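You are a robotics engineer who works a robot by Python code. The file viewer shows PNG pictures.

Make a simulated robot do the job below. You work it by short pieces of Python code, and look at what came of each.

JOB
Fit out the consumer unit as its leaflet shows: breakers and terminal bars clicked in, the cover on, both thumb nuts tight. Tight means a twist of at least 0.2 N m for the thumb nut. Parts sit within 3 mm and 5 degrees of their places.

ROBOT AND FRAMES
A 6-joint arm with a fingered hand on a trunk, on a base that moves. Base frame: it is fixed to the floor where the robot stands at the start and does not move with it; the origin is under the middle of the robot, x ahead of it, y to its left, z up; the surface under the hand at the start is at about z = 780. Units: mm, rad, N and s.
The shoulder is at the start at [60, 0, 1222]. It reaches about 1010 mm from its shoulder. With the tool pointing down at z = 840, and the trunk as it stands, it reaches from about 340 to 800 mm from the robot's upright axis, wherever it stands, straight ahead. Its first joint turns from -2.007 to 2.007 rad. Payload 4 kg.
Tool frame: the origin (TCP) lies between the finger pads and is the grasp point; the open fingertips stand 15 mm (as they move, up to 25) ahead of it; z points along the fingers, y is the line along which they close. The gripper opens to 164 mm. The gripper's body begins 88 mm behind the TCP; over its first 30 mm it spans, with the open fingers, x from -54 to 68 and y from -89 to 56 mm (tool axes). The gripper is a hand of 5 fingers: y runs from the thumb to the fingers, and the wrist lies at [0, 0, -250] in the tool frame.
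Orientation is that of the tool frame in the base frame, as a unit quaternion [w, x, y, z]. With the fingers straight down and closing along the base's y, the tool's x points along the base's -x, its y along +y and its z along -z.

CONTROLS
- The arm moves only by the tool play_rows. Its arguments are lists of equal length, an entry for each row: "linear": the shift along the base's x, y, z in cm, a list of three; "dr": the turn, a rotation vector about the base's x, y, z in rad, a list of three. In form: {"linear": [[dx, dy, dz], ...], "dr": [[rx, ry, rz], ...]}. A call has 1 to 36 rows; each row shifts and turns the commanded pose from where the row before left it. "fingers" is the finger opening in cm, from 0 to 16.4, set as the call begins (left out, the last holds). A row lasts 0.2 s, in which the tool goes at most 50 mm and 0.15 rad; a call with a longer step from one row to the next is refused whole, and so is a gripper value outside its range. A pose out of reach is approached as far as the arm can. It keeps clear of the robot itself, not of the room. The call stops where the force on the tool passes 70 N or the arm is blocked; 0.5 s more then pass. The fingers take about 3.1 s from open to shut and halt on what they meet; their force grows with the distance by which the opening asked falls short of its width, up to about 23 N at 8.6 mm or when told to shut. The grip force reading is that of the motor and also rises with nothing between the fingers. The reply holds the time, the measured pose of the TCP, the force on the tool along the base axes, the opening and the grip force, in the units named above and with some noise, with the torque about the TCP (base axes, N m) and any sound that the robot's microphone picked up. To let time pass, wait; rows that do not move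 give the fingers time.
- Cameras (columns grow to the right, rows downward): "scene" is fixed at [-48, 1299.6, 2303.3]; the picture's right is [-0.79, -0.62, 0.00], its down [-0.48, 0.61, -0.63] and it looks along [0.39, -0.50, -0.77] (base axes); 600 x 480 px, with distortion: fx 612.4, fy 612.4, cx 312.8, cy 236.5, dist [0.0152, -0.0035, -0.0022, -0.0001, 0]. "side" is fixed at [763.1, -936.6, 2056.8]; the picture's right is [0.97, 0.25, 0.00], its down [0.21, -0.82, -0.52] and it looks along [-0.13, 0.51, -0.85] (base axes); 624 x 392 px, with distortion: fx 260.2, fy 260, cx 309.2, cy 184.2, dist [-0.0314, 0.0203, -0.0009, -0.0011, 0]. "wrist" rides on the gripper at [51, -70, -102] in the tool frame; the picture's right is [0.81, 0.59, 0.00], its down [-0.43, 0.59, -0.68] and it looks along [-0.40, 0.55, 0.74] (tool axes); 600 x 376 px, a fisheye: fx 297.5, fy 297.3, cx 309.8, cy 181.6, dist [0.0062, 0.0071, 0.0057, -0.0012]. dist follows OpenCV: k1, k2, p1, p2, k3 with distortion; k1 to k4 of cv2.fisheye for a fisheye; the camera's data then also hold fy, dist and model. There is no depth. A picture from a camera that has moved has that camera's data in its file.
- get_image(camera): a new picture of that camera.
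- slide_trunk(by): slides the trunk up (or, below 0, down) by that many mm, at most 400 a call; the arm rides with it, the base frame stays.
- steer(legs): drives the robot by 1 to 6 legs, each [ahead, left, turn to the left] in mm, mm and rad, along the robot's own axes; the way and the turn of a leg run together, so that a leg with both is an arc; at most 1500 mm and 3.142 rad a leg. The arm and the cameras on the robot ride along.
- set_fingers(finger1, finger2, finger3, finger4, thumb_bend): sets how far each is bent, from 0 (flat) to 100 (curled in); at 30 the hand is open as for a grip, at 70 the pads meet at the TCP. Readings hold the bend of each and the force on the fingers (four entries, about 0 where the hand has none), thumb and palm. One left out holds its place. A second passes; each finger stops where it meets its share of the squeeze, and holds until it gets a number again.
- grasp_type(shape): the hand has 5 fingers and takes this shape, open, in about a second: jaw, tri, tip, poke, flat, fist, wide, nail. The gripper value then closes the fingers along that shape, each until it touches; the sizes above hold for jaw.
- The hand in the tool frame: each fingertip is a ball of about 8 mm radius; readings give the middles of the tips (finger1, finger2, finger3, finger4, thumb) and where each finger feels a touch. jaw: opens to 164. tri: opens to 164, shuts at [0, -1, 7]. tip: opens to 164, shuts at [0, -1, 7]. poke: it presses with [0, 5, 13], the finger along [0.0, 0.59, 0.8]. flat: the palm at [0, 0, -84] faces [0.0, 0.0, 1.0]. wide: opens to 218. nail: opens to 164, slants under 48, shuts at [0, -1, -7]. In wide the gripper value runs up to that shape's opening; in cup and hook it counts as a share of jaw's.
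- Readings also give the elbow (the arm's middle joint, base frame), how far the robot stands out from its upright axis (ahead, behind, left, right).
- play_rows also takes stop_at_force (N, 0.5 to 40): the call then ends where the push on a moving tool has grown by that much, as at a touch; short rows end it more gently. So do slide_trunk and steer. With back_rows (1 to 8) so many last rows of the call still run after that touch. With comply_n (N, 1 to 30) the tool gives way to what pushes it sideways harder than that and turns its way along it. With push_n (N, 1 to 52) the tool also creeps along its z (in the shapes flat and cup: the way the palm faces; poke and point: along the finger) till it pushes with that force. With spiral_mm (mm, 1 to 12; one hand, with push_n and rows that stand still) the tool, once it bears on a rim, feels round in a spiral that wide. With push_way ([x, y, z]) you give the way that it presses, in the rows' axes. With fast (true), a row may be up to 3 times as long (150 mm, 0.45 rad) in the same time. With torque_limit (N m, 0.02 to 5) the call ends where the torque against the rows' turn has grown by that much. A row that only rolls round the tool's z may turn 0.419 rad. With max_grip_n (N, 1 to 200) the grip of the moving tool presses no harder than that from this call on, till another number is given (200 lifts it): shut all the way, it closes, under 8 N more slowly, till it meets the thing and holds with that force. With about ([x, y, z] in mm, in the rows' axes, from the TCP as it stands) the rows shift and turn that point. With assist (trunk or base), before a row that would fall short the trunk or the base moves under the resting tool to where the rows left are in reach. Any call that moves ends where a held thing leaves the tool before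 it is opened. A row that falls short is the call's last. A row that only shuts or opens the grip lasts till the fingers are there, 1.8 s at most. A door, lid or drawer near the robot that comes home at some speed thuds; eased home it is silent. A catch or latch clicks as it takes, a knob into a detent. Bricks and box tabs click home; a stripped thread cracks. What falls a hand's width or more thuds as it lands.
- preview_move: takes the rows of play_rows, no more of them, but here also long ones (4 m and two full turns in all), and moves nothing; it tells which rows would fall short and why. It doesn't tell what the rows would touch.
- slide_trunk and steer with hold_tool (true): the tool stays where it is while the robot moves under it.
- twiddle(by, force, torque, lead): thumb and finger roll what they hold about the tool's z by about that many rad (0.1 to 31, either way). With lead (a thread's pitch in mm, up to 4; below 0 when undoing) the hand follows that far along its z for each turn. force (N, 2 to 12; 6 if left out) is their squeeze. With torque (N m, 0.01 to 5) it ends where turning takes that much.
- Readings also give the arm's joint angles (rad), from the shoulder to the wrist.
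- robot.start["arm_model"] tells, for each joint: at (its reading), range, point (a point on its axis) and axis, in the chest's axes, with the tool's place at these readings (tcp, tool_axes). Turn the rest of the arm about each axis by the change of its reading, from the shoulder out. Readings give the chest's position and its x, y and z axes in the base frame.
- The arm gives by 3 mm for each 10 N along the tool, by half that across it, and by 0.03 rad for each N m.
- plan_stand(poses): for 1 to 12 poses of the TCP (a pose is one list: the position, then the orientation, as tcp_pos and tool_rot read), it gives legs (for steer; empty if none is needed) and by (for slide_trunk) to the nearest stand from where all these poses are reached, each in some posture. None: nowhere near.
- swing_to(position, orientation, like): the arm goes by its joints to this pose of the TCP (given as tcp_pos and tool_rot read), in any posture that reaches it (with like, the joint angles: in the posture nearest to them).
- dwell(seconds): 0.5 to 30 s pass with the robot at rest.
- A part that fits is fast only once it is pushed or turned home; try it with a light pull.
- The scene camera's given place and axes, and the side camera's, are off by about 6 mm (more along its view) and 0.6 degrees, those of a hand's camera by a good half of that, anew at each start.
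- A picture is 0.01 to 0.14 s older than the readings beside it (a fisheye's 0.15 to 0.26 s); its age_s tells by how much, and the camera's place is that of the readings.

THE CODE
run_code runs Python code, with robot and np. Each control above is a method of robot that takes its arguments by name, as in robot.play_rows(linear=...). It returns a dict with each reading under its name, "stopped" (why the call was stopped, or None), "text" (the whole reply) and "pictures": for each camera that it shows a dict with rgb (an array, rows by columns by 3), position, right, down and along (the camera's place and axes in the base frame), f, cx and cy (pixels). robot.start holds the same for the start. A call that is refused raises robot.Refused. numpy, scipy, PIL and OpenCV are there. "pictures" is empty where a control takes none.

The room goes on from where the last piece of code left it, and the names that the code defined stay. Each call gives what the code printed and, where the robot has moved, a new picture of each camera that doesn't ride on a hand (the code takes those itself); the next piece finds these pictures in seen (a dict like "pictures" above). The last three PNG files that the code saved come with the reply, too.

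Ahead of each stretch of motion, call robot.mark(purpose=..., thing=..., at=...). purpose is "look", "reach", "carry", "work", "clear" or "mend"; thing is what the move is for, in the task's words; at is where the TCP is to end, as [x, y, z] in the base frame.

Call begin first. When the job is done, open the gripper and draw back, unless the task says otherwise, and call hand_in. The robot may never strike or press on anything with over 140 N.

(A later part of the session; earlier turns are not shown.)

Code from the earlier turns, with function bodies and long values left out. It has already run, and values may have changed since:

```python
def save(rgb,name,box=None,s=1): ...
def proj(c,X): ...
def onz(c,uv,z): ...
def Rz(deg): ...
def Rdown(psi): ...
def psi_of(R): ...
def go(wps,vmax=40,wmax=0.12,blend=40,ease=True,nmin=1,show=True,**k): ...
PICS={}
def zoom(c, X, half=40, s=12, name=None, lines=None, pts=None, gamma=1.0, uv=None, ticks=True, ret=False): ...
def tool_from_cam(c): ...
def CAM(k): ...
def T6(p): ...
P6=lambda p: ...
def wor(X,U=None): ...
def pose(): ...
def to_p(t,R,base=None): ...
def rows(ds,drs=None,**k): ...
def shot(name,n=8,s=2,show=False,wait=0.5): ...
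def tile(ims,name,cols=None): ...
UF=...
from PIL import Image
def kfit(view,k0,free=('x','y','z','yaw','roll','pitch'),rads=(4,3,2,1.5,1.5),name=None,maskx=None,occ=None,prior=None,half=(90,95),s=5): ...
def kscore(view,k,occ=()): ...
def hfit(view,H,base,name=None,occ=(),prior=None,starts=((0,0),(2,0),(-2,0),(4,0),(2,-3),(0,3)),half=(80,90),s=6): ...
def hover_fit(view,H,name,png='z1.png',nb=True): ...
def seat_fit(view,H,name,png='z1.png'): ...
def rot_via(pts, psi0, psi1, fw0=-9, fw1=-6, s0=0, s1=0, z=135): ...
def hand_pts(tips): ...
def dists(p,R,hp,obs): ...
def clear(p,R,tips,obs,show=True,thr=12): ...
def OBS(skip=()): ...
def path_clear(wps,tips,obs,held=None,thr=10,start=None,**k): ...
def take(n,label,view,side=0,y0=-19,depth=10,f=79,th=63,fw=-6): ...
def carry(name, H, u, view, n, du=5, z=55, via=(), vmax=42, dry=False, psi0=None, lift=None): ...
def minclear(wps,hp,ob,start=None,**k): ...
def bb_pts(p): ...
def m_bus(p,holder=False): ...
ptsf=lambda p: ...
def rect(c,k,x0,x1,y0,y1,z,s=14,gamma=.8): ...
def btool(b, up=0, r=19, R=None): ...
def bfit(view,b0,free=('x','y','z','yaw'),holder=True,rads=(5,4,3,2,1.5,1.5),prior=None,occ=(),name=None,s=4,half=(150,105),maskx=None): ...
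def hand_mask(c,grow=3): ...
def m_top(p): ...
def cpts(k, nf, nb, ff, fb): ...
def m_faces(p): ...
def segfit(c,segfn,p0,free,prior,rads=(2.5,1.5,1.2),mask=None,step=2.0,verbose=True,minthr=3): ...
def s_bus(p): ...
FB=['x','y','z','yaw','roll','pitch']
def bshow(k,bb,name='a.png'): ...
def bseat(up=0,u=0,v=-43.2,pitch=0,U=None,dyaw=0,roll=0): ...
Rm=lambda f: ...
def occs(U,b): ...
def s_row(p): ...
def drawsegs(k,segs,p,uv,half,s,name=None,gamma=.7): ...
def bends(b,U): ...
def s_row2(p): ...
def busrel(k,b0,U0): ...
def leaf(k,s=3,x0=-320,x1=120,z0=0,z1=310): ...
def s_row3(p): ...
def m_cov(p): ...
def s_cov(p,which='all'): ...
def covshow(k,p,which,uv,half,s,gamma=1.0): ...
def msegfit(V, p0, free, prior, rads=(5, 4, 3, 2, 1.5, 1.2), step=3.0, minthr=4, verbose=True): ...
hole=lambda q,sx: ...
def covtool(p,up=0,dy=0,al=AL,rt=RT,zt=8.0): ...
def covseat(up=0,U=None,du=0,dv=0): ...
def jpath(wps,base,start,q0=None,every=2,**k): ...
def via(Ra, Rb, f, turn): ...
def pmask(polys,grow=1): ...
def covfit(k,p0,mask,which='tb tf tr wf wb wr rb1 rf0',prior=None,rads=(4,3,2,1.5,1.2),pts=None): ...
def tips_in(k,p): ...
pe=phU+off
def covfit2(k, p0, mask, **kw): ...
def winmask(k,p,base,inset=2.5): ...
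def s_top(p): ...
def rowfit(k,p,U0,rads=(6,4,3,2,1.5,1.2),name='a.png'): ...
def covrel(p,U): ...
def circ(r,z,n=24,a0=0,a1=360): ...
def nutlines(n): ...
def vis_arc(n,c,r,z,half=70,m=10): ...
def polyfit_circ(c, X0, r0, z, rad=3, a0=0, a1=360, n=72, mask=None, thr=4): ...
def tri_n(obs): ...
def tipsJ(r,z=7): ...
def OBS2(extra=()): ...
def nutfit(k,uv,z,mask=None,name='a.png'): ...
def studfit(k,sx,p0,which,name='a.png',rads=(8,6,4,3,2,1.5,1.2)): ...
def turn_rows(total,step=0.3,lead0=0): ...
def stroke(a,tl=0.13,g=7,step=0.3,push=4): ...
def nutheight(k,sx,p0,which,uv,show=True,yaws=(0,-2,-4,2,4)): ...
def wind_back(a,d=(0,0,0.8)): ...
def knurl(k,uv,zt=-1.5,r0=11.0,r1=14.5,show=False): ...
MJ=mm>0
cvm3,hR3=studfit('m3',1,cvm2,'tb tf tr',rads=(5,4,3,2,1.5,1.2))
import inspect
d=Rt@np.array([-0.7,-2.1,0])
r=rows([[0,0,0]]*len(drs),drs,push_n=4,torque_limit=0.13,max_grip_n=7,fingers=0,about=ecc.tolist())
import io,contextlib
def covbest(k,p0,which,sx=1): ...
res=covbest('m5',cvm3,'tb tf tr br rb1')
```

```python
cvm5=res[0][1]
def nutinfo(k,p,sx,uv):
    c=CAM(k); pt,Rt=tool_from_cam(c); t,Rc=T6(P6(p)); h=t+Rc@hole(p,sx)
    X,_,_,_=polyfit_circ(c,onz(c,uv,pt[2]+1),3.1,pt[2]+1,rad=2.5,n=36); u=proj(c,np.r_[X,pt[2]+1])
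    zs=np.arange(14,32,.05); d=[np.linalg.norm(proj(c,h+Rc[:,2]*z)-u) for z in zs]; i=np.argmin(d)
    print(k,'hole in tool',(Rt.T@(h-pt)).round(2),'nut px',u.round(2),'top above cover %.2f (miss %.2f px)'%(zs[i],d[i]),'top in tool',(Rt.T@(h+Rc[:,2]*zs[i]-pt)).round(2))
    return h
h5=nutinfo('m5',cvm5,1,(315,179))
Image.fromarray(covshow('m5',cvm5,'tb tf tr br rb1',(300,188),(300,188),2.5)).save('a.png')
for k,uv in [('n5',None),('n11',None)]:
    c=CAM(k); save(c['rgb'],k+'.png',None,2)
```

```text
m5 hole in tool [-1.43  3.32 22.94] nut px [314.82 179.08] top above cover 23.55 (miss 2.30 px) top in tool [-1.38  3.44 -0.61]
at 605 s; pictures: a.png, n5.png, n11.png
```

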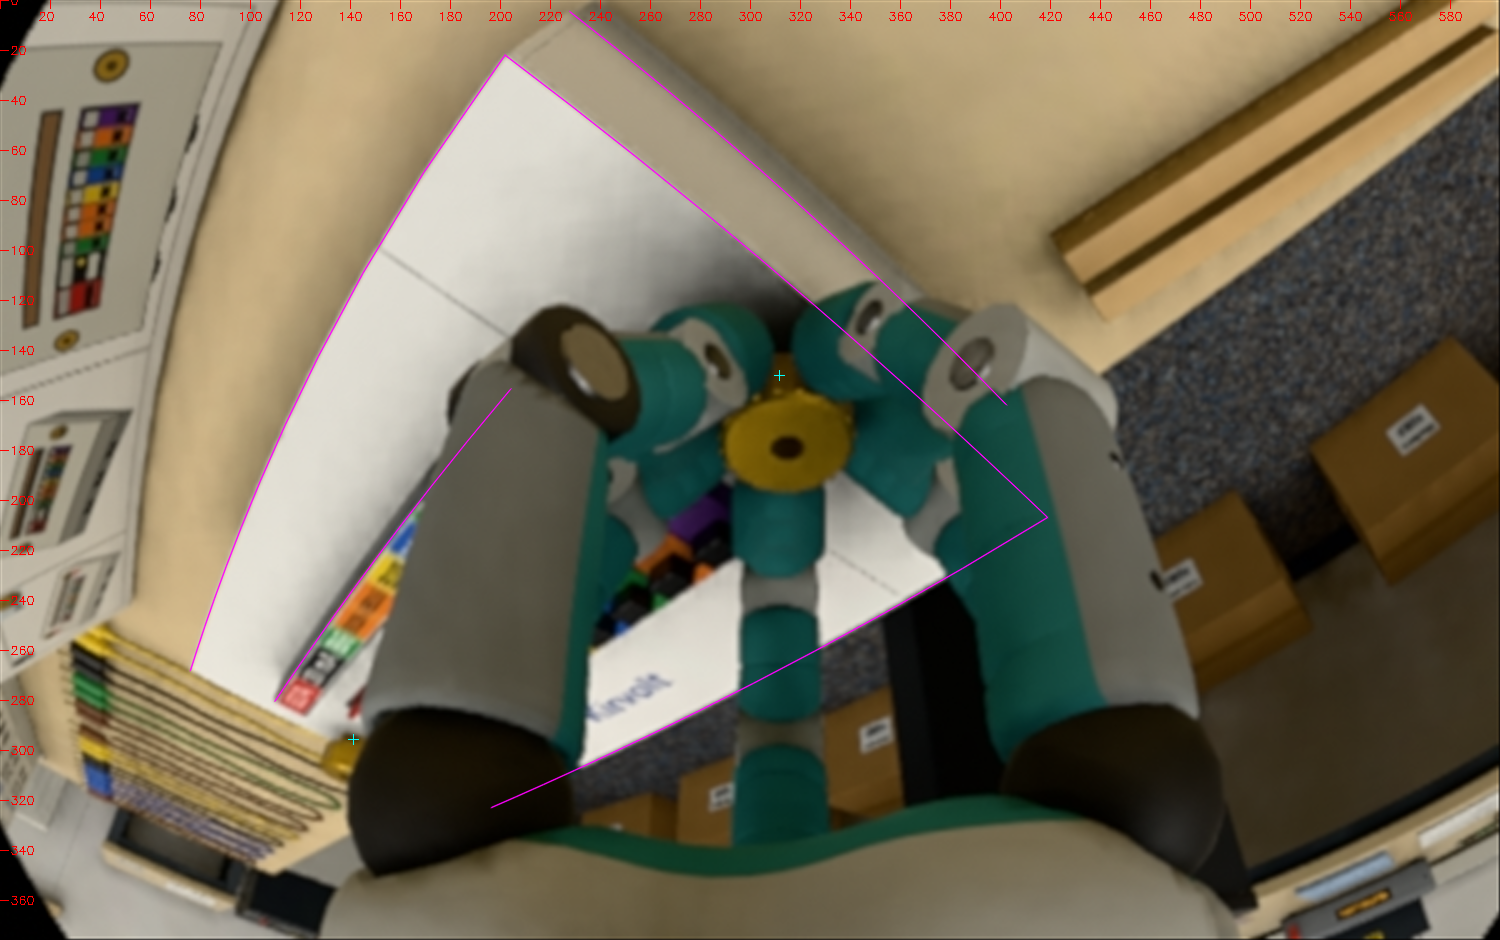

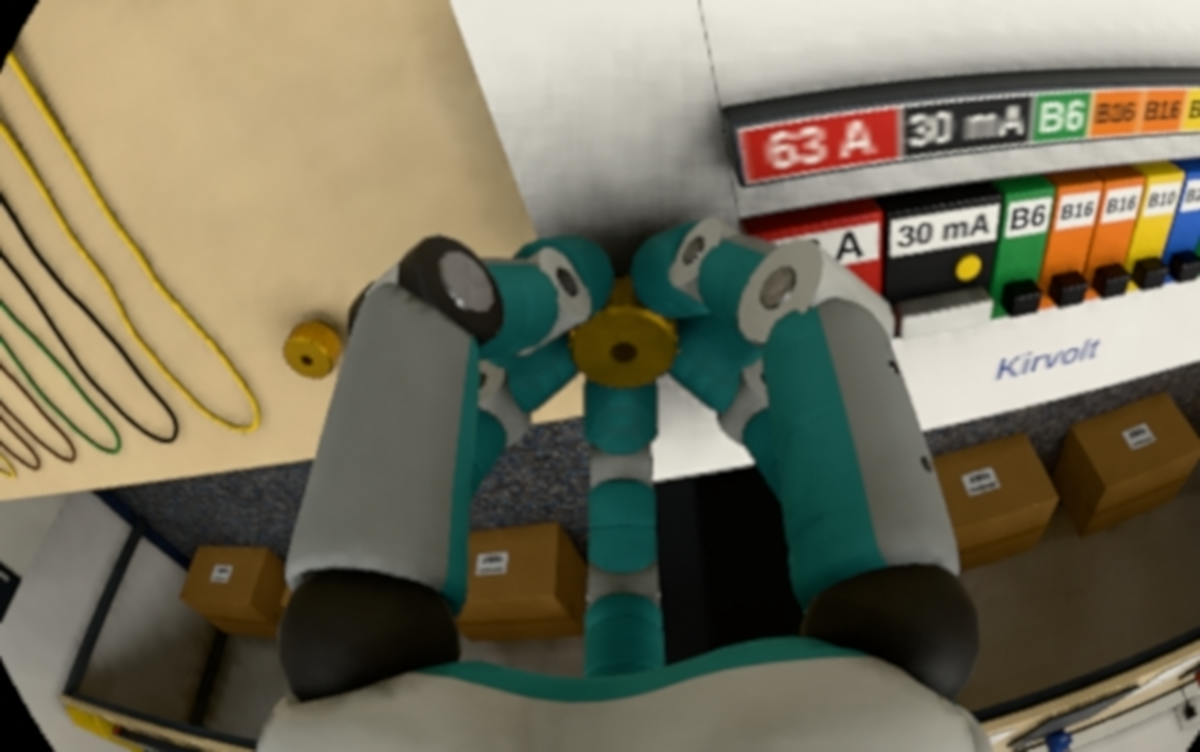

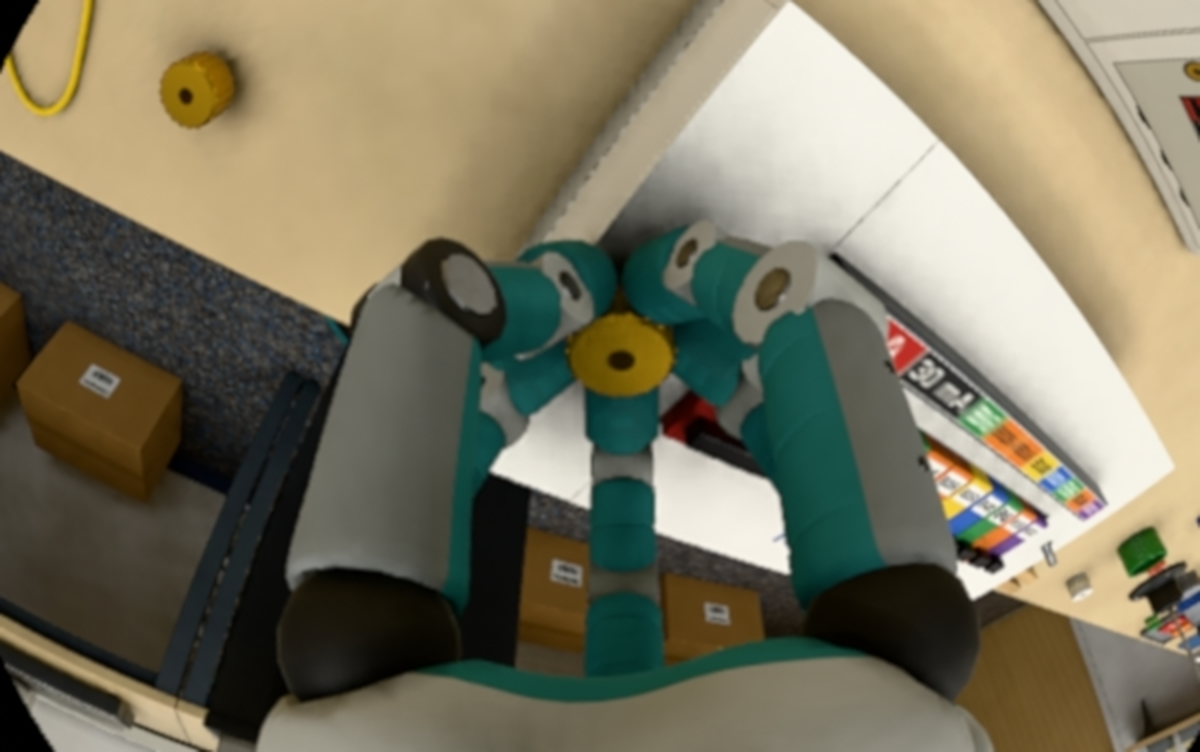

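```python
r=wind_back(5.65,(-2.2,0.9,1.0))
r=stroke(5.65)
print(r['fingertips'])
```

```text
Traceback (most recent call last):
  File "code364", line 1, in <module>
    r=wind_back(5.65,(-2.2,0.9,1.0))
  File "code343", line 3, in wind_back
    return rows(ds,drs,fingers=3.1)
  File "code36", line 4, in rows
    return upd(robot.play_rows(linear=lin,dr=drs if drs is not None else [[0,0,0]]*len(lin),**k))
               ~~~~~~~~~~~~~~~^^^^^^^^^^^^^^^^^^^^^^^^^^^^^^^^^^^^^^^^^^^^^^^^^^^^^^^^^^^^^^^^^^
Refused: row 2 steps farther than a row can; nothing moved
at 605 s; pictures: scene, side
```

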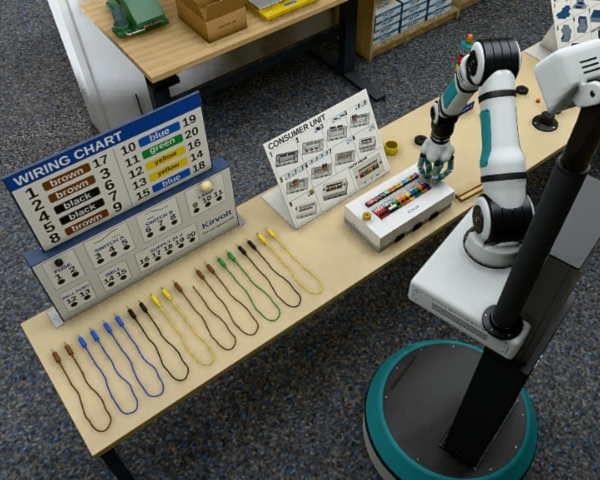

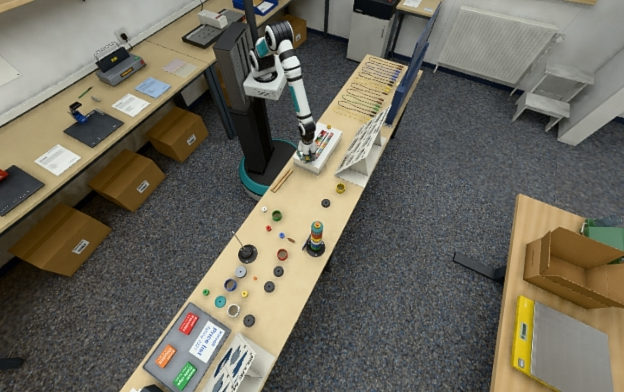

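```python
def wind_back(a,d=(0,0,0.8)):
    n=int(np.ceil((a-0.14-0.2)/0.40)); w=[0.14]+[(a-0.34)/n]*n+[0.2]
    drs=[[0,0,0]]+[[0,0,float(x)] for x in w]; ds=[[0,0,0]]*len(drs); ds[1]=list(d)
    return rows(ds,drs,fingers=3.1)
r=wind_back(5.65,(-2.2,0.9,1.0))
r=stroke(5.65)
print(r['fingertips'])
```

```text
t 609.4 tcp [526.  -67.1 877.7] psi 30.4 z [-0. -0. -1.] F [-0.1  0.2  0.1] M [-0.01 -0.01 -0.02] open 30.5 grip 0.0 ff [0.1, 0.1, 0.0, 0.1, 0.1, 0.0] stop None
   >> joints allow a turn about the tool's z of: [5.76, 0.0]
t 610.7 tcp [526.1 -67.5 877.4] psi 30.1 z [-0.01 -0.01 -1.  ] F [ 0.4 -0.6 -0.2] M [0.01 0.04 0.03] open 20.8 grip 4.9 ff [5.8, 5.8, 4.3, 4.7, 5.7, 0.0] stop None
   >> mean force: [0.11, -0.44, 0.29] | touch: [[12.2, -3.6, 6.5], [6.6, 11.3, 7.0], [-7.1, 10.5, 5.5], [-12.4, -4.3, 6.9], [0.8, -13.3, 6.8]] | joints allow a turn about the tool's z of: [5.76, 0.0]
t 615.5 tcp [526.4 -67.5 875.5] psi 66.1 z [-0. -0. -1.] F [-2.4 -1.1  6.3] M [-0.02  0.03 -0.02] open 19.6 grip 6.9 ff [8.4, 7.8, 6.3, 6.4, 7.6, 0.1] stop None
   >> touch: [[12.0, -3.5, 7.4], [8.1, 11.3, 6.2], [-7.0, 11.0, 5.6], [-10.6, -3.7, 5.7], [0.9, -12.8, 6.9]] | joints allow a turn about the tool's z of: [0.175, -5.76]
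[[18.2, -7.2, 7.6], [11.3, 14.4, 6.8], [-10.9, 15.5, 6.8], [-17.0, -6.1, 6.7], [0.8, -18.0, 7.0]]
at 616 s; pictures: scene, side
```

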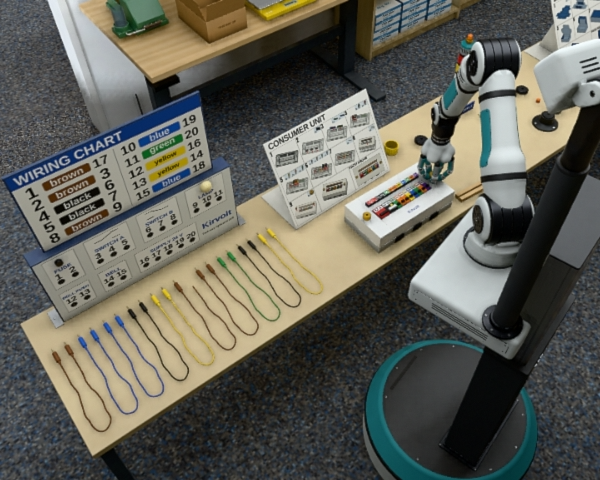

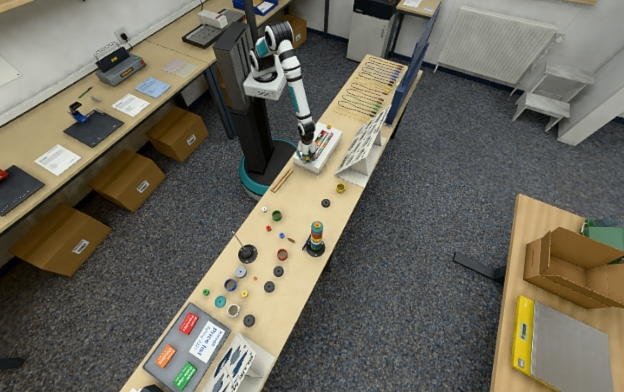

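```python
c=shot('m6',wait=0)
res=covbest('m6',cvm5,'tb tf tr br rb1'); res.sort(key=lambda a:a[0]); cvm6=res[len(res)//2][1]; print(res[len(res)//2][2])
h6=nutinfo('m6',cvm6,1,(312,179))
tile([zoom(CAM(k),tool_from_cam(CAM(k))[0],(40,35),9) for k in ['m5','m6']],'a.png',2)
```

```text
m6 rest tcp [527.5  -65.97 876.22] psi 65.96 z [-5.2  1.3]
cost 10.6 x=558.58(0.40) y=72.43(0.45) z=805.16(0.75) yaw=-103.09(0.15) roll=0.08(0.29) pitch=0.09(0.26) off: []
m6 hole in tool [ 1.44  0.51 22.49] nut px [311.82 178.61] top above cover 27.05 (miss 2.41 px) top in tool [ 1.51  0.69 -4.55]
at 616 s; pictures: a.png
```

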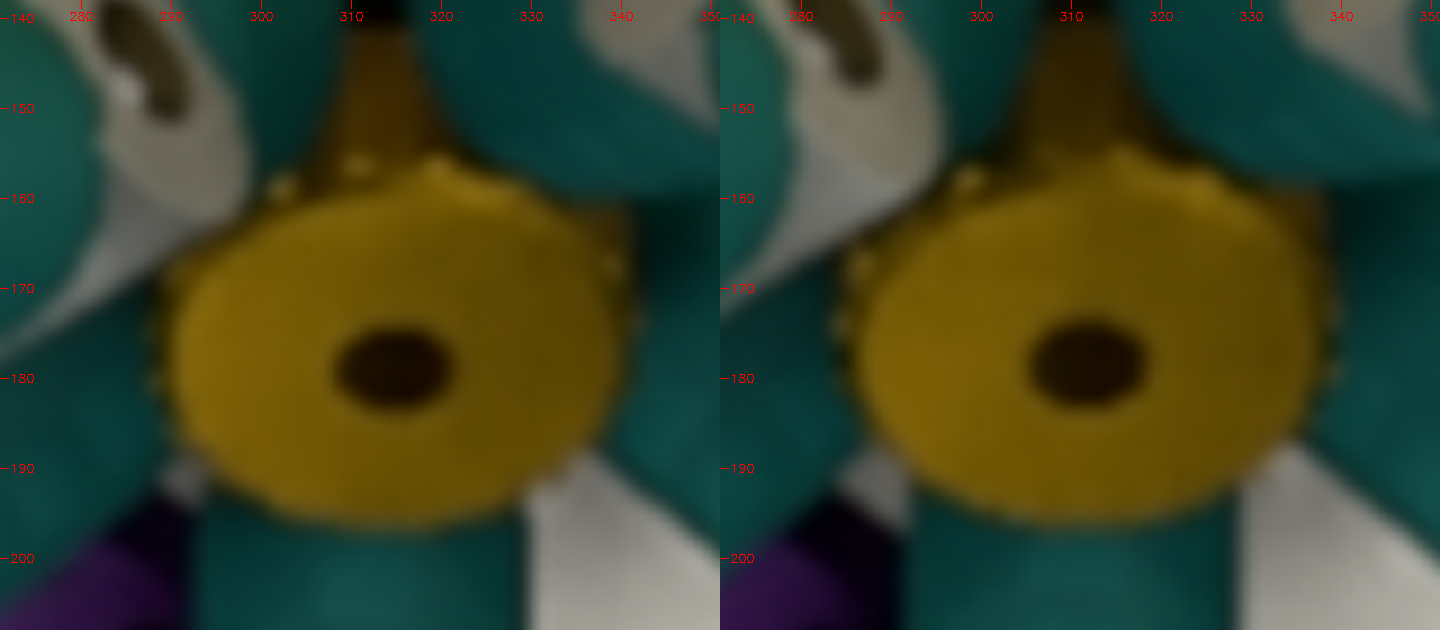

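```python
for a in res: print(a[2][:190])
Image.fromarray(covshow('m6',res[0][1],'tb tf tr br rb1',(300,188),(300,188),2.5)).save('a.png')
```

```text
cost 4.6 x=568.22(0.14) y=72.80(0.21) z=807.00(0.33) yaw=-106.85(0.05) roll=-0.04(0.17) pitch=0.02(0.14) off: []
cost 5.6 x=568.22(0.14) y=72.80(0.21) z=806.99(0.33) yaw=-106.85(0.05) roll=-0.04(0.17) pitch=0.02(0.14) off: []
cost 6.0 x=568.22(0.14) y=72.80(0.21) z=807.00(0.33) yaw=-106.85(0.05) roll=-0.04(0.17) pitch=0.01(0.14) off: []
cost 6.1 x=568.21(0.14) y=72.82(0.21) z=806.98(0.33) yaw=-106.85(0.05) roll=-0.05(0.17) pitch=0.02(0.14) off: []
cost 7.2 x=568.22(0.14) y=72.79(0.21) z=806.98(0.33) yaw=-106.85(0.05) roll=-0.03(0.17) pitch=0.01(0.14) off: []
cost 9.3 x=568.21(0.14) y=72.81(0.21) z=807.04(0.33) yaw=-106.85(0.05) roll=-0.04(0.17) pitch=0.04(0.14) off: []
cost 10.1 x=561.50(0.42) y=72.45(0.40) z=805.92(0.72) yaw=-104.14(0.16) roll=0.01(0.29) pitch=0.06(0.25) off: []
cost 10.2 x=558.56(0.39) y=72.16(0.43) z=805.36(0.74) yaw=-103.14(0.14) roll=0.07(0.29) pitch=0.05(0.26) off: []
cost 10.4 x=559.24(0.37) y=74.68(0.43) z=805.47(0.70) yaw=-103.11(0.13) roll=0.08(0.28) pitch=0.08(0.25) off: []
cost 10.6 x=558.58(0.40) y=72.43(0.45) z=805.16(0.75) yaw=-103.09(0.15) roll=0.08(0.29) pitch=0.09(0.26) off: []
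cost 10.6 x=559.29(0.39) y=74.67(0.43) z=805.49(0.74) yaw=-103.22(0.14) roll=0.10(0.29) pitch=0.09(0.26) off: []
cost 10.8 x=559.18(0.37) y=74.70(0.43) z=805.34(0.71) yaw=-103.13(0.14) roll=0.07(0.28) pitch=0.06(0.25) off: []
cost 11.0 x=558.52(0.40) y=72.38(0.43) z=805.08(0.78) yaw=-103.13(0.15) roll=0.07(0.29) pitch=0.07(0.26) off: []
cost 11.4 x=559.17(0.37) y=74.79(0.43) z=805.34(0.70) yaw=-103.11(0.13) roll=0.05(0.28) pitch=0.09(0.25) off: []
cost 11.5 x=559.10(0.38) y=74.69(0.42) z=805.23(0.73) yaw=-103.15(0.13) roll=0.05(0.28) pitch=0.06(0.26) off: [(0, 0, 8, 0.5)]
cost 14.9 x=568.19(0.14) y=72.81(0.21) z=807.15(0.34) yaw=-106.84(0.05) roll=-0.02(0.17) pitch=0.08(0.15) off: []
cost 18.5 x=567.48(0.27) y=71.95(0.24) z=811.15(0.65) yaw=-106.82(0.05) roll=0.07(0.27) pitch=0.27(0.16) off: []
cost 20.4 x=566.60(0.38) y=72.88(0.28) z=807.19(0.63) yaw=-106.19(0.13) roll=0.01(0.27) pitch=0.22(0.20) off: [(0, 0, 28, 0.4)]
at 616 s; pictures: a.png
```

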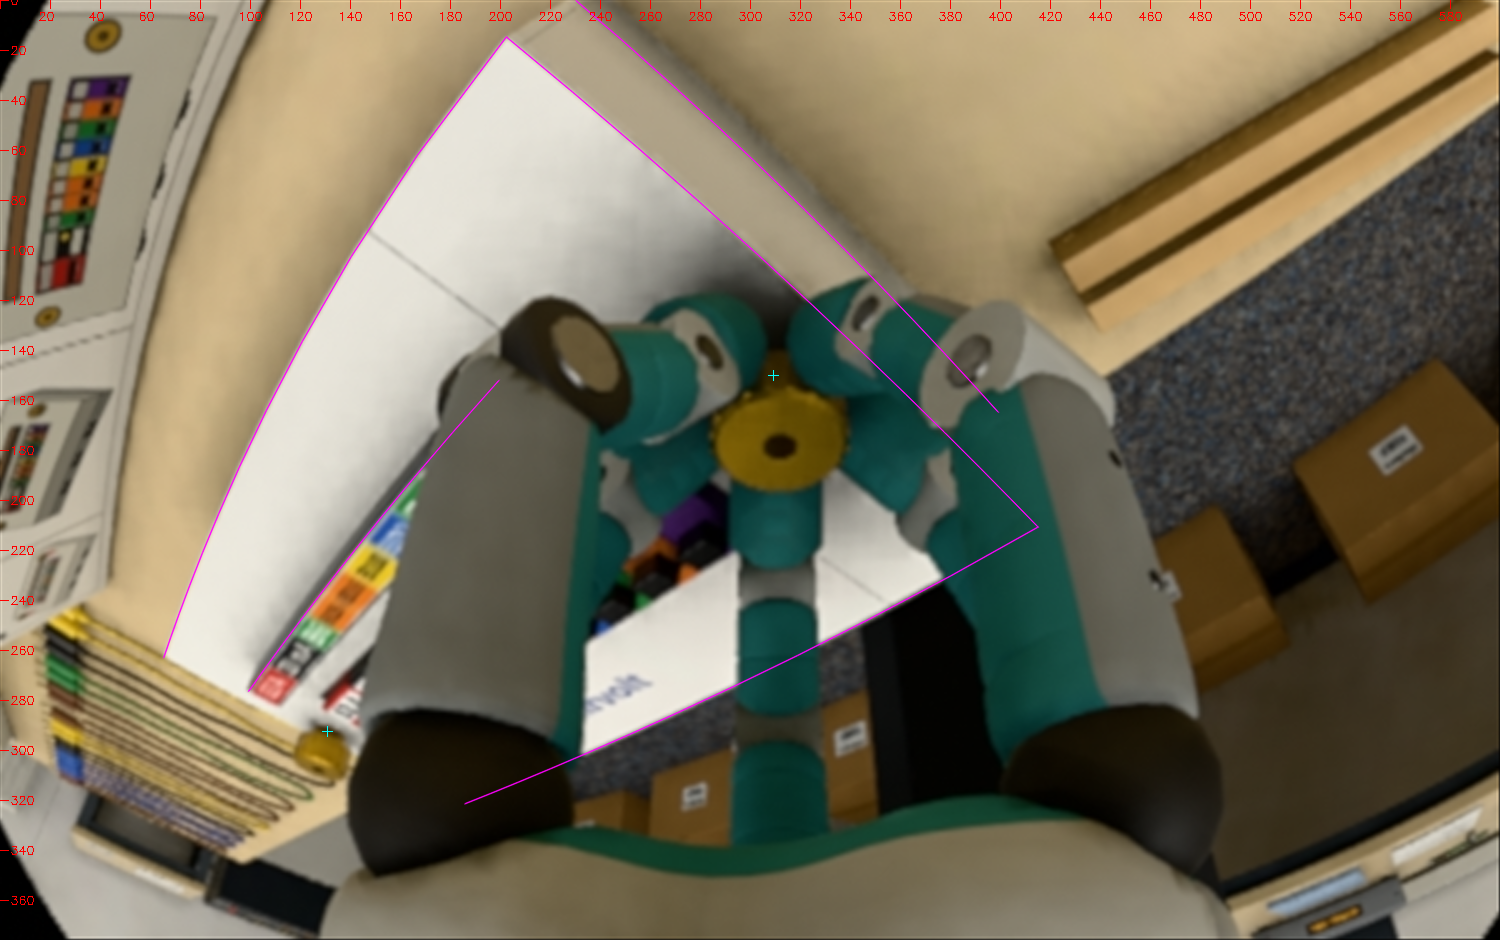

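```python
cvm6=res[0][1]; h6=nutinfo('m6',cvm6,1,(312,179))
# the left nut for comparison
def leftfit(k,which,dys=(0,-1.5,1.5,-3,3)):
    c=CAM(k); pt,Rt=tool_from_cam(c); res=[]
    for dy in dys:
      for dx,dyy in ((0,0),(0,-3),(0,-6),(2,-3),(-2,-3)):
        Q=Rz(dy); t,Rc=T6(P6(cvm5)); q=to_p(pt+Q@(t-pt)+[dx,dyy,0],Q@Rc,cvm5)
        v=dict(c=k,seg=lambda p:s_cov(p,which),mask=MJ); f=io.StringIO()
        with contextlib.redirect_stdout(f): p=msegfit([v],q,FB,dict(x=3,y=3,z=2,roll=.3,pitch=.3,yaw=2),rads=(6,4,3,2,1.5,1.2),minthr=10)[0]
        res.append((float(f.getvalue().split()[1]),p,f.getvalue().split('\n')[0]))
    res.sort(key=lambda a:a[0]); return res
for k,w,uv in [('n5','tl tf rb1 rf0',(311,176)),('n11','tl tf tb rb1',(310,180))]:
    rr=leftfit(k,w); print(rr[0][2]); nutinfo(k,rr[0][1],-1,uv)
```

```text
m6 hole in tool [-1.42  1.06 20.48] nut px [311.82 178.61] top above cover 22.80 (miss 2.07 px) top in tool [-1.39  1.16 -2.32]
cost 4.2 x=556.97(0.57) y=73.30(0.48) z=806.46(0.73) yaw=-104.57(0.15) roll=0.01(0.27) pitch=-0.05(0.17) off: []
n5 hole in tool [-0.52  2.58 24.12] nut px [311.42 175.8 ] top above cover 23.55 (miss 1.66 px) top in tool [-0.49  2.69  0.57]
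cost 3.4 x=558.83(0.74) y=74.46(2.91) z=807.15(0.25) yaw=-104.10(0.05) roll=-0.19(0.14) pitch=0.09(0.22) off: []
n11 hole in tool [-1.69 -1.05 17.79] nut px [310.14 179.94] top above cover 22.75 (miss 3.56 px) top in tool [-1.65 -1.   -4.96]
at 616 s; pictures: none, as the robot has not moved
```

```python
r=wind_back(5.65,(0,0,3.0))
r=stroke(5.65)
if not r['stopped']:
    up=float(np.clip(876.5-(r['tcp_pos'][2]-0.3*r['wrist_force'][2]-0.5),0.5,3.5)); print('up',up)
    r=wind_back(5.65,(0,0,up))
    r=stroke(5.65)
print(r['text'][:400])
```

```text
t 620.2 tcp [525.9 -67.3 877.1] psi 30.3 z [-0. -0. -1.] F [-0.6  1.  -0.5] M [-0.05 -0.01  0.01] open 30.9 grip 0.1 ff [0.0, 0.0, 0.0, 0.0, 0.0, 0.1] stop None
   >> joints allow a turn about the tool's z of: [5.76, 0.0]
t 621.2 tcp [525.9 -67.5 877. ] psi 30.1 z [-0. -0. -1.] F [-0.8  0.8  0.4] M [-0.01  0.02  0.  ] open 20.1 grip 5.1 ff [4.5, 5.7, 3.9, 4.3, 5.4, 0.0] stop None
   >> mean force: [-0.22, -0.14, 0.43] | touch: [[11.8, -3.8, 7.1], [6.9, 10.9, 7.0], [-7.1, 10.1, 6.9], [-12.6, -4.3, 6.8], [-0.2, -12.9, 7.3]] | joints allow a turn about the tool's z of: [5.76, 0.0]
t 626.0 tcp [526.  -67.9 878. ] psi 65.8 z [-0.  0. -1.] F [-0.5 -0.5  2.4] M [-0.04  0.07  0.06] open 20.1 grip 6.7 ff [7.4, 7.6, 6.7, 7.1, 8.2, 0.0] stop None
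   >> touch: [[11.4, -3.8, 7.8], [7.3, 11.2, 7.4], [-7.0, 10.8, 6.5], [-11.8, -5.9, 5.4], [-1.7, -12.9, 7.1]] | joints allow a turn about the tool's z of: [0.175, -5.76]
up 0.5
t 630.7 tcp [525.7 -66.  875.8] psi 29.8 z [-0.01  0.   -1.  ] F [-0.9 -0.2 -0.6] M [-0.01 -0.01 -0.01] open 29.7 grip 0.0 ff [0.1, 0.0, 0.0, 0.0, 0.0, 0.1] stop None
   >> joints allow a turn about the tool's z of: [5.76, 0.0]
t 631.6 tcp [525.3 -66.5 875.4] psi 29.5 z [-0.01  0.   -1.  ] F [ 0.8 -0.3 -0.7] M [-0.01  0.01  0.  ] open 20.1 grip 5.2 ff [4.8, 4.8, 4.1, 4.9, 5.4, 0.1] stop None
   >> mean force: [0.33, -0.19, 0.35] | touch: [[11.6, -3.2, 7.3], [7.4, 10.3, 7.1], [-7.5, 10.0, 5.9], [-11.2, -5.1, 7.6], [-0.3, -13.1, 7.2]] | joints allow a turn about the tool's z of: [5.76, 0.0]
t 636.4 tcp [525.7 -67.7 874.2] psi 65.7 z [-0. -0. -1.] F [-0.8 -2.5  3.5] M [-0.01 -0.02  0.03] open 20.0 grip 7.2 ff [8.1, 7.4, 6.0, 6.7, 8.4, 0.0] stop None
   >> touch: [[13.2, -3.1, 7.0], [9.2, 9.4, 7.5], [-8.4, 9.9, 5.5], [-11.8, -4.4, 6.9], [0.4, -11.8, 7.0]] | joints allow a turn about the tool's z of: [0.175, -5.76]
time_s: 636.4
tcp_pos: [525.7, -67.7, 874.2]
tool_rot: [-0.002, -0.542, 0.84, -0.001]
wrist_force: [-0.8, -2.5, 3.5]
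moment: [-0.01, -0.02, 0.03]
opening: 20.0
grip_force: 7.2
shape: jaw
bend: [65.0, 65.0, 65.0, 65.0, 65.0]
finger forces: [8.1, 7.4, 6.0, 6.7, 8.4, 0.0]
fingertips: [[18.7, -5.3, 6.9], [10.8, 15.2, 6.6], [-11.1, 14.9, 5.3], [-17.1, -6.0, 7.0], [0.8, -18.3, 6.9]]
touch: [[13.2, -3.1,
at 636 s; pictures: scene, side
```

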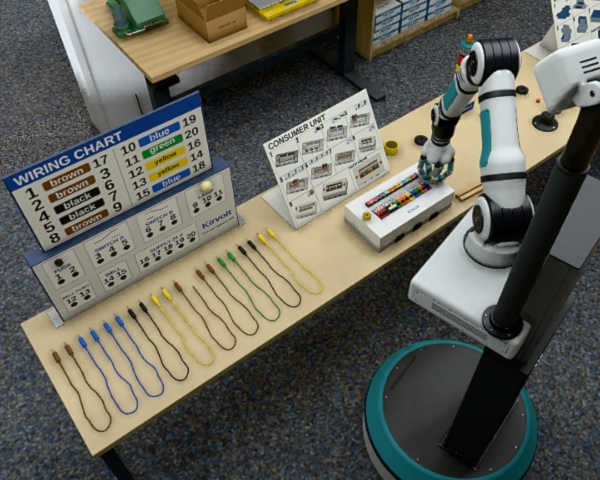

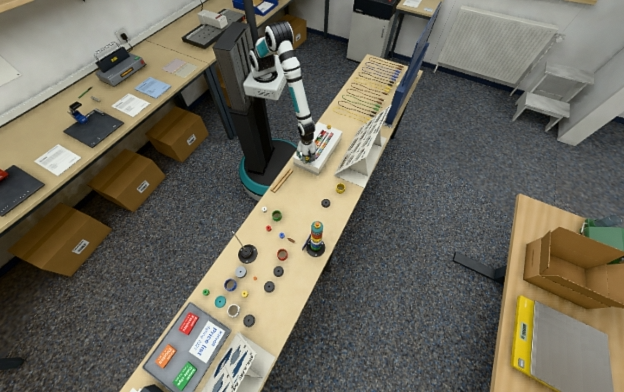

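```python
r=wind_back(5.65,(0,0,2.2))
r=stroke(5.65)
print(r['text'])
```

```text
t 641.1 tcp [524.4 -66.8 873.9] psi 29.7 z [-0.01  0.   -1.  ] F [-0.5  0.  -0.7] M [-0.01 -0.01  0.  ] open 30.5 grip 0.1 ff [0.0, 0.0, 0.0, 0.1, 0.0, 0.0] stop None
   >> joints allow a turn about the tool's z of: [5.76, 0.0]
t 642.2 tcp [524.4 -67.3 873.5] psi 29.4 z [-0.01  0.   -1.  ] F [ 0.3 -0.5  0.1] M [-0.03  0.01  0.01] open 22.6 grip 4.8 ff [5.6, 4.1, 4.5, 4.7, 5.2, 0.1] stop None
   >> mean force: [0.0, -0.53, 0.4] | touch: [[12.9, -4.0, 8.1], [8.9, 9.9, 5.7], [-8.2, 9.7, 5.5], [-12.0, -3.0, 5.8], [0.2, -13.3, 6.6]] | joints allow a turn about the tool's z of: [5.76, 0.0]
t 646.3 tcp [525.7 -66.8 872.7] psi 144.6 z [-0. -0. -1.] F [-0.2 -2.2  1.6] M [ 0.   -0.01  0.25] open 21.1 grip 6.8 ff [6.3, 6.9, 7.1, 8.5, 5.7, 0.1] stop stopped in row 16: the torque grew by the amount asked; the commanded pose is now the measured one
   >> touch: [[11.8, -4.3, 6.2], [8.2, 10.0, 5.3], [-7.4, 10.3, 7.3], [-11.6, -2.8, 6.5], [-0.4, -13.3, 5.9]] | joints allow a turn about the tool's z of: [1.571, -4.363] | stopped in row 16: the torque grew by the amount asked; the commanded pose is now the measured one
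time_s: 646.3
tcp_pos: [525.7, -66.8, 872.7]
tool_rot: [0.002, 0.953, -0.304, -0.001]
wrist_force: [-0.2, -2.2, 1.6]
moment: [0.0, -0.01, 0.25]
opening: 21.1
grip_force: 6.8
shape: jaw
bend: [65.0, 65.0, 65.0, 65.0, 65.0]
finger forces: [6.3, 6.9, 7.1, 8.5, 5.7, 0.1]
fingertips: [[17.2, -6.6, 6.6], [13.2, 13.4, 6.2], [-10.3, 14.3, 7.0], [-17.4, -2.7, 5.6], [0.6, -17.5, 6.0]]
touch: [[11.8, -4.3, 6.2], [8.2, 10.0, 5.3], [-7.4, 10.3, 7.3], [-11.6, -2.8, 6.5], [-0.4, -13.3, 5.9]]
joint angles: [0.798, 0.714, 0.0, 1.929, -0.012, 0.499, 1.401]
elbow: [367.9, 98.2, 1457.5]
joints allow a turn about the tool's z of: [1.571, -4.363]
trunk travel left (down, up): [-748.0, 242.0]
robot x, y, heading: [122.5, 284.6, -0.001]
stands out: [513.0, 349.0, 308.0, 414.0]
chest position: [126.4, 283.6, 1220.1]
chest axes: [[1.0, -0.0003, -0.001], [0.0003, 1.0, 0.0008], [0.001, -0.0008, 1.0]]
stopped in row 16: the torque grew by the amount asked; the commanded pose is now the measured one
at 646 s; pictures: scene, side
```

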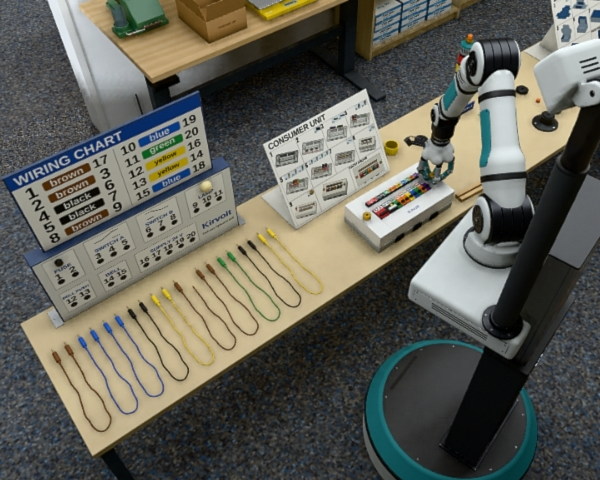

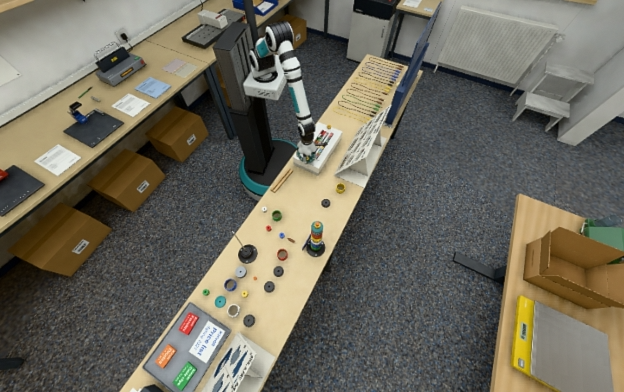

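```python
r=rows([[0,0,0]]*4,fingers=0,max_grip_n=200)
print(r['fingertips'])
c=shot('m7',wait=0)
tile([zoom(CAM('m7'),tool_from_cam(CAM('m7'))[0],(60,45),8)],'a.png',1)
```

```text
t 647.3 tcp [526.6 -67.1 871.7] psi 144.8 z [-0.01 -0.   -1.  ] F [ 1.7 -2.5  0.3] M [-0.02  0.02  0.25] open 21.8 grip 22.8 ff [19.9, 21.0, 21.5, 23.3, 21.0, 0.0] stop None
   >> mean force: [0.67, -2.1, 0.5] | touch: [[12.3, -4.6, 5.3], [7.7, 10.0, 5.1], [-7.9, 9.4, 6.0], [-13.2, -4.0, 5.7], [-1.2, -12.7, 6.6]] | joints allow a turn about the tool's z of: [1.571, -4.363]
[[15.8, -6.2, 5.8], [10.6, 12.2, 5.8], [-11.4, 14.0, 5.8], [-17.2, -3.8, 6.0], [0.2, -16.2, 5.8]]
m7 rest tcp [524.97 -66.63 872.97] psi 144.71 z [-6.4 -1.6]
at 647 s; pictures: scene, side, a.png
```

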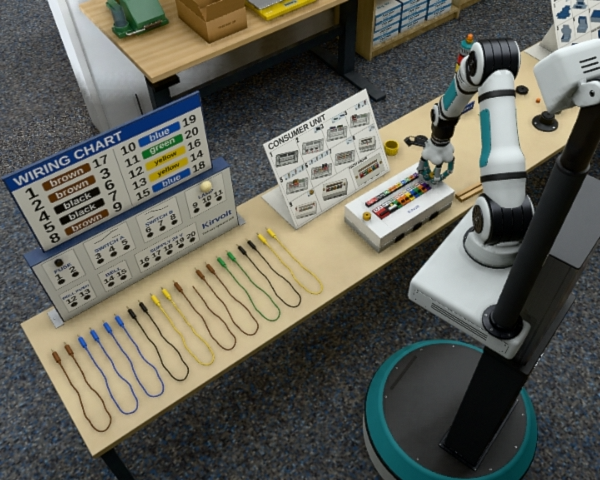

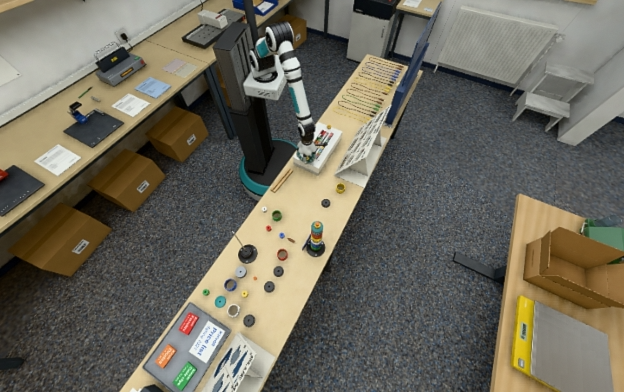

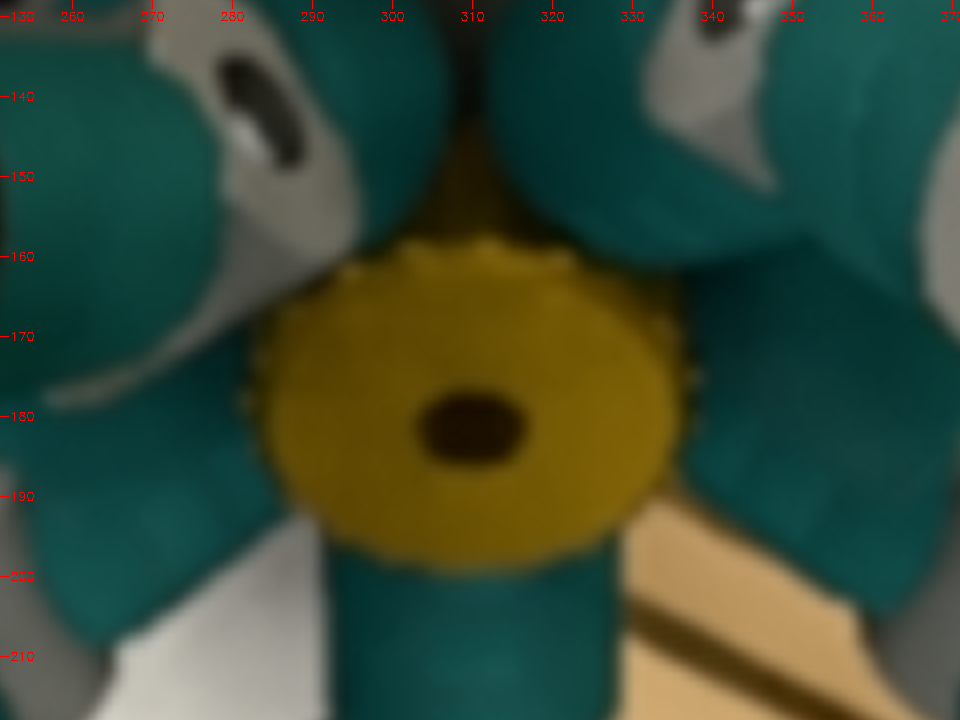

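```python
n=12
r=rows([[0,0,0]]*n,[[0,0,-0.025]]*n,torque_limit=0.08)
print(r['text'][:330])
```

```text
t 649.4 tcp [526.8 -67.3 871.7] psi 138.5 z [-0.01 -0.   -1.  ] F [-1.1 -1.3  1.4] M [0.04 0.   0.34] open 21.8 grip 23.5 ff [19.5, 21.4, 23.2, 25.4, 21.2, 0.0] stop stopped in row 6: the torque grew by the amount asked; the commanded pose is now the measured one
   >> touch: [[10.4, -2.8, 5.3], [7.8, 10.5, 5.1], [-7.4, 9.2, 5.6], [-12.3, -5.6, 6.1], [-1.5, -13.1, 5.9]] | joints allow a turn about the tool's z of: [1.396, -4.538] | stopped in row 6: the torque grew by the amount asked; the commanded pose is now the measured one
time_s: 649.4
tcp_pos: [526.8, -67.3, 871.7]
tool_rot: [0.002, 0.935, -0.354, -0.004]
wrist_force: [-1.1, -1.3, 1.4]
moment: [0.04, 0.0, 0.34]
opening: 21.8
grip_force: 23.5
shape: jaw
bend: [66.0, 66.0, 66.0, 65.0, 65.0]
finger forces: [19.5, 21.4, 23.2, 25.4, 21.2, 0.0]
fingertips: [[16.3, -5.0, 5.6], [10.2, 13.6, 4.7], [-11.4
at 649 s; pictures: scene, side
```

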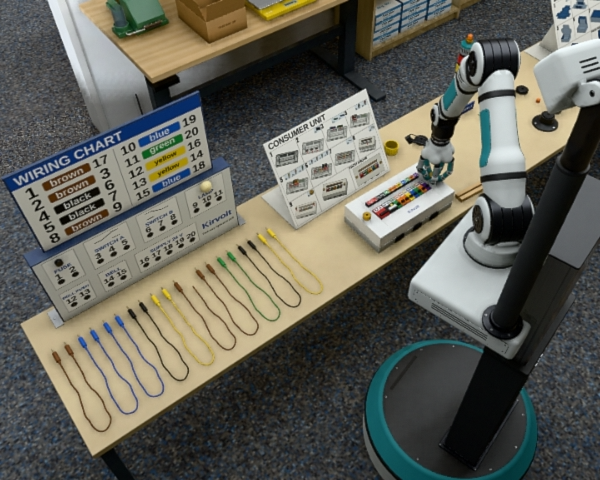

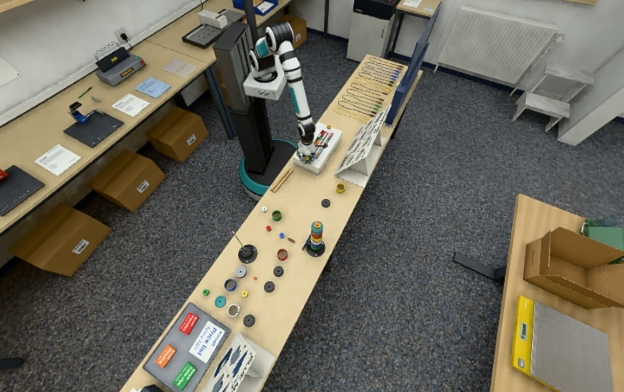

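```python
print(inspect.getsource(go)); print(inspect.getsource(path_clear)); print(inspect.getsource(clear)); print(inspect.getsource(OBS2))
p0,R0=pose(); print(p0,psi_of(R0))
pe=wor(0,-110,0); pe[2]=1020; print(pe)
d=(pe-p0)/10
pv=robot.preview_move(linear=[[0,0,4],(np.array(d)-[0,0,4]).tolist()],dr=[[0,0,0],[0,0,2.6]])
print(pv['text'] if isinstance(pv,dict) else pv)
```

```text
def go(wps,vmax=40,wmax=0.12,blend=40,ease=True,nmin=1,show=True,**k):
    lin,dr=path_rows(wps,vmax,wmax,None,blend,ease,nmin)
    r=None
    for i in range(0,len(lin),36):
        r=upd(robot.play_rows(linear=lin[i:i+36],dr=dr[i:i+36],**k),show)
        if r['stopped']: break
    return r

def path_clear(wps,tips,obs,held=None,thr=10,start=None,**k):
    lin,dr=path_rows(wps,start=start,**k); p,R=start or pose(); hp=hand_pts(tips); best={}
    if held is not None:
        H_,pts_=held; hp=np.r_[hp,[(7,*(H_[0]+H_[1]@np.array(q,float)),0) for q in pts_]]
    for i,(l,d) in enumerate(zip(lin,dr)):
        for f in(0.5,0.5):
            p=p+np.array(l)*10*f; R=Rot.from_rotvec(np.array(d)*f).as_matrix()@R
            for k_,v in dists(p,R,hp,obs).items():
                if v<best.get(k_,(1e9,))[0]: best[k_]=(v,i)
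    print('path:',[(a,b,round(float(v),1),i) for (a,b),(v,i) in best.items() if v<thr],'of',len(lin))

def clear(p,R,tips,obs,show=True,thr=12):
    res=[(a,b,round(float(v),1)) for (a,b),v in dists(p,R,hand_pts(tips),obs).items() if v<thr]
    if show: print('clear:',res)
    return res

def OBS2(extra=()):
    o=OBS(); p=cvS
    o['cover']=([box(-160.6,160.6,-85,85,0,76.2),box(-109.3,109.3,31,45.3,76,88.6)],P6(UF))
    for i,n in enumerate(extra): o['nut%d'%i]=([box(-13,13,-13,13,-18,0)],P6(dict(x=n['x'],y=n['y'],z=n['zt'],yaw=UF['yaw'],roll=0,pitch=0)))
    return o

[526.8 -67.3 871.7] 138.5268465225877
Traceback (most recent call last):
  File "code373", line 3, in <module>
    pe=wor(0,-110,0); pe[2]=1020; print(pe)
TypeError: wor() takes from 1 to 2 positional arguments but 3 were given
at 649 s; pictures: none, as the robot has not moved
```

```python
a=np.radians(UF['yaw']); U=np.array([np.cos(a),np.sin(a),0]); V=np.array([-np.sin(a),np.cos(a),0])
pe=np.array([UF['x'],UF['y'],1020])-100*V; print(pe)
d=(pe-p0)/10
pv=robot.preview_move(linear=[[0,0,4],(np.array(d)-[0,0,4]).tolist()],dr=[[0,0,0],[0,0,2.6]])
print(pv['text'] if isinstance(pv,dict) else pv)
```

```text
[ 463.82   94.35 1020.  ]
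every row is in reach
fingertips at the last pose, as now bent (base frame): [[453.0, 108.0, 1015.0], [473.0, 107.0, 1016.0], [479.0, 87.0, 1015.0], [462.0, 76.0, 1015.0], [447.0, 89.0, 1015.0]]
at 649 s; pictures: scene, side
```

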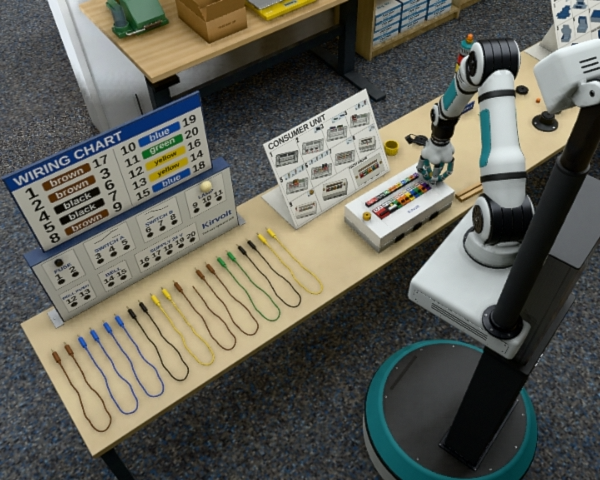

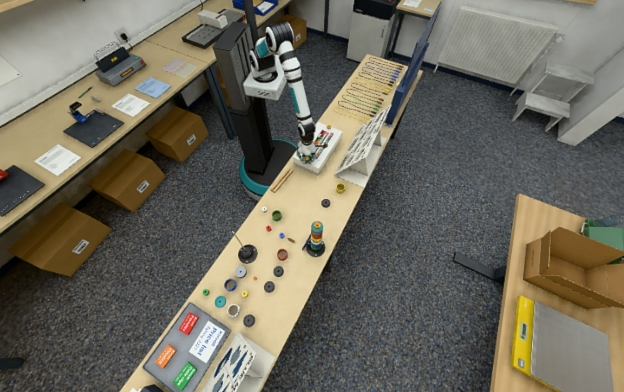

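```python
print(PICS['m1']['state']['fingertips'])
robot.mark(purpose='clear',thing='thumb nut (right)',at=pe.round(0).tolist())
r=rows([[0,0,0],[0,0,1],[0,0,8],[0,0,16],[0,0,20]],fingers=3.1)
if not r['stopped']:
    p1,R1=pose()
    r=go([(p1+0.25*(pe-p1)+[0,0,30],Rdown(138.5+35)),(pe,Rdown(138.5+150))],vmax=35,wmax=0.14,fingers=14)
c=shot('f1',show=True,wait=0.5)
```

```text
[[26.4, -8.3, 7.4], [16.8, 22.9, 6.4], [-16.6, 24.2, 5.5], [-27.1, -8.5, 7.7], [-0.7, -28.8, 5.8]]
t 651.7 tcp [527.2 -65.7 919.5] psi 137.9 z [-0.01 -0.   -1.  ] F [ 0.2 -0.2  0.2] M [0.01 0.   0.01] open 32.0 grip 0.0 ff [0.1, 0.1, 0.0, 0.0, 0.0, 0.1] stop None
   >> joints allow a turn about the tool's z of: [1.396, -4.538]
t 659.8 tcp [ 471.1   77.9 1010.2] psi 49.5 z [-0.02 -0.02 -1.  ] F [-0.2 -1.1  0.4] M [-0.01  0.    0.  ] open 138.4 grip 0.1 ff [0.0, 0.1, 0.0, 0.0, 0.0, 0.0] stop None
   >> out of reach, approached as far as the arm can: row 36 (row 36: joint 6 at its end (1 is at the shoulder); short by 4.0 mm and 0.087 rad) | joints allow a turn about the tool's z of: [5.934, 0.0]
t 660.5 tcp [ 469.5   83.9 1010.9] psi 52.6 z [-0.02 -0.04 -1.  ] F [0.2 1.  0.6] M [ 0.01 -0.02  0.02] open 138.4 grip 0.0 ff [0.0, 0.1, 0.0, 0.1, 0.0, 0.1] stop None
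   >> out of reach, approached as far as the arm can: row 1 (row 1: joint 6 at its end (1 is at the shoulder); short by 4.0 mm and 0.07 rad) | joints allow a turn about the tool's z of: [5.934, 0.0]
t 661.0 tcp [ 469.3   83.9 1010.8] psi 52.6 z [-0.03 -0.04 -1.  ] F [-0.1 -0.2 -0.4] M [ 0.01 -0.02  0.  ] open 138.4 grip 0.2 ff [0.1, 0.0, 0.0, 0.0, 0.0, 0.0] stop None
   >> mean force: [0.0, -0.06, -0.11]
f1 rest tcp [ 470.74   85.53 1012.29] psi 52.60 z [-27.4 -35.8]
at 661 s; pictures: scene, side, f1.png
```

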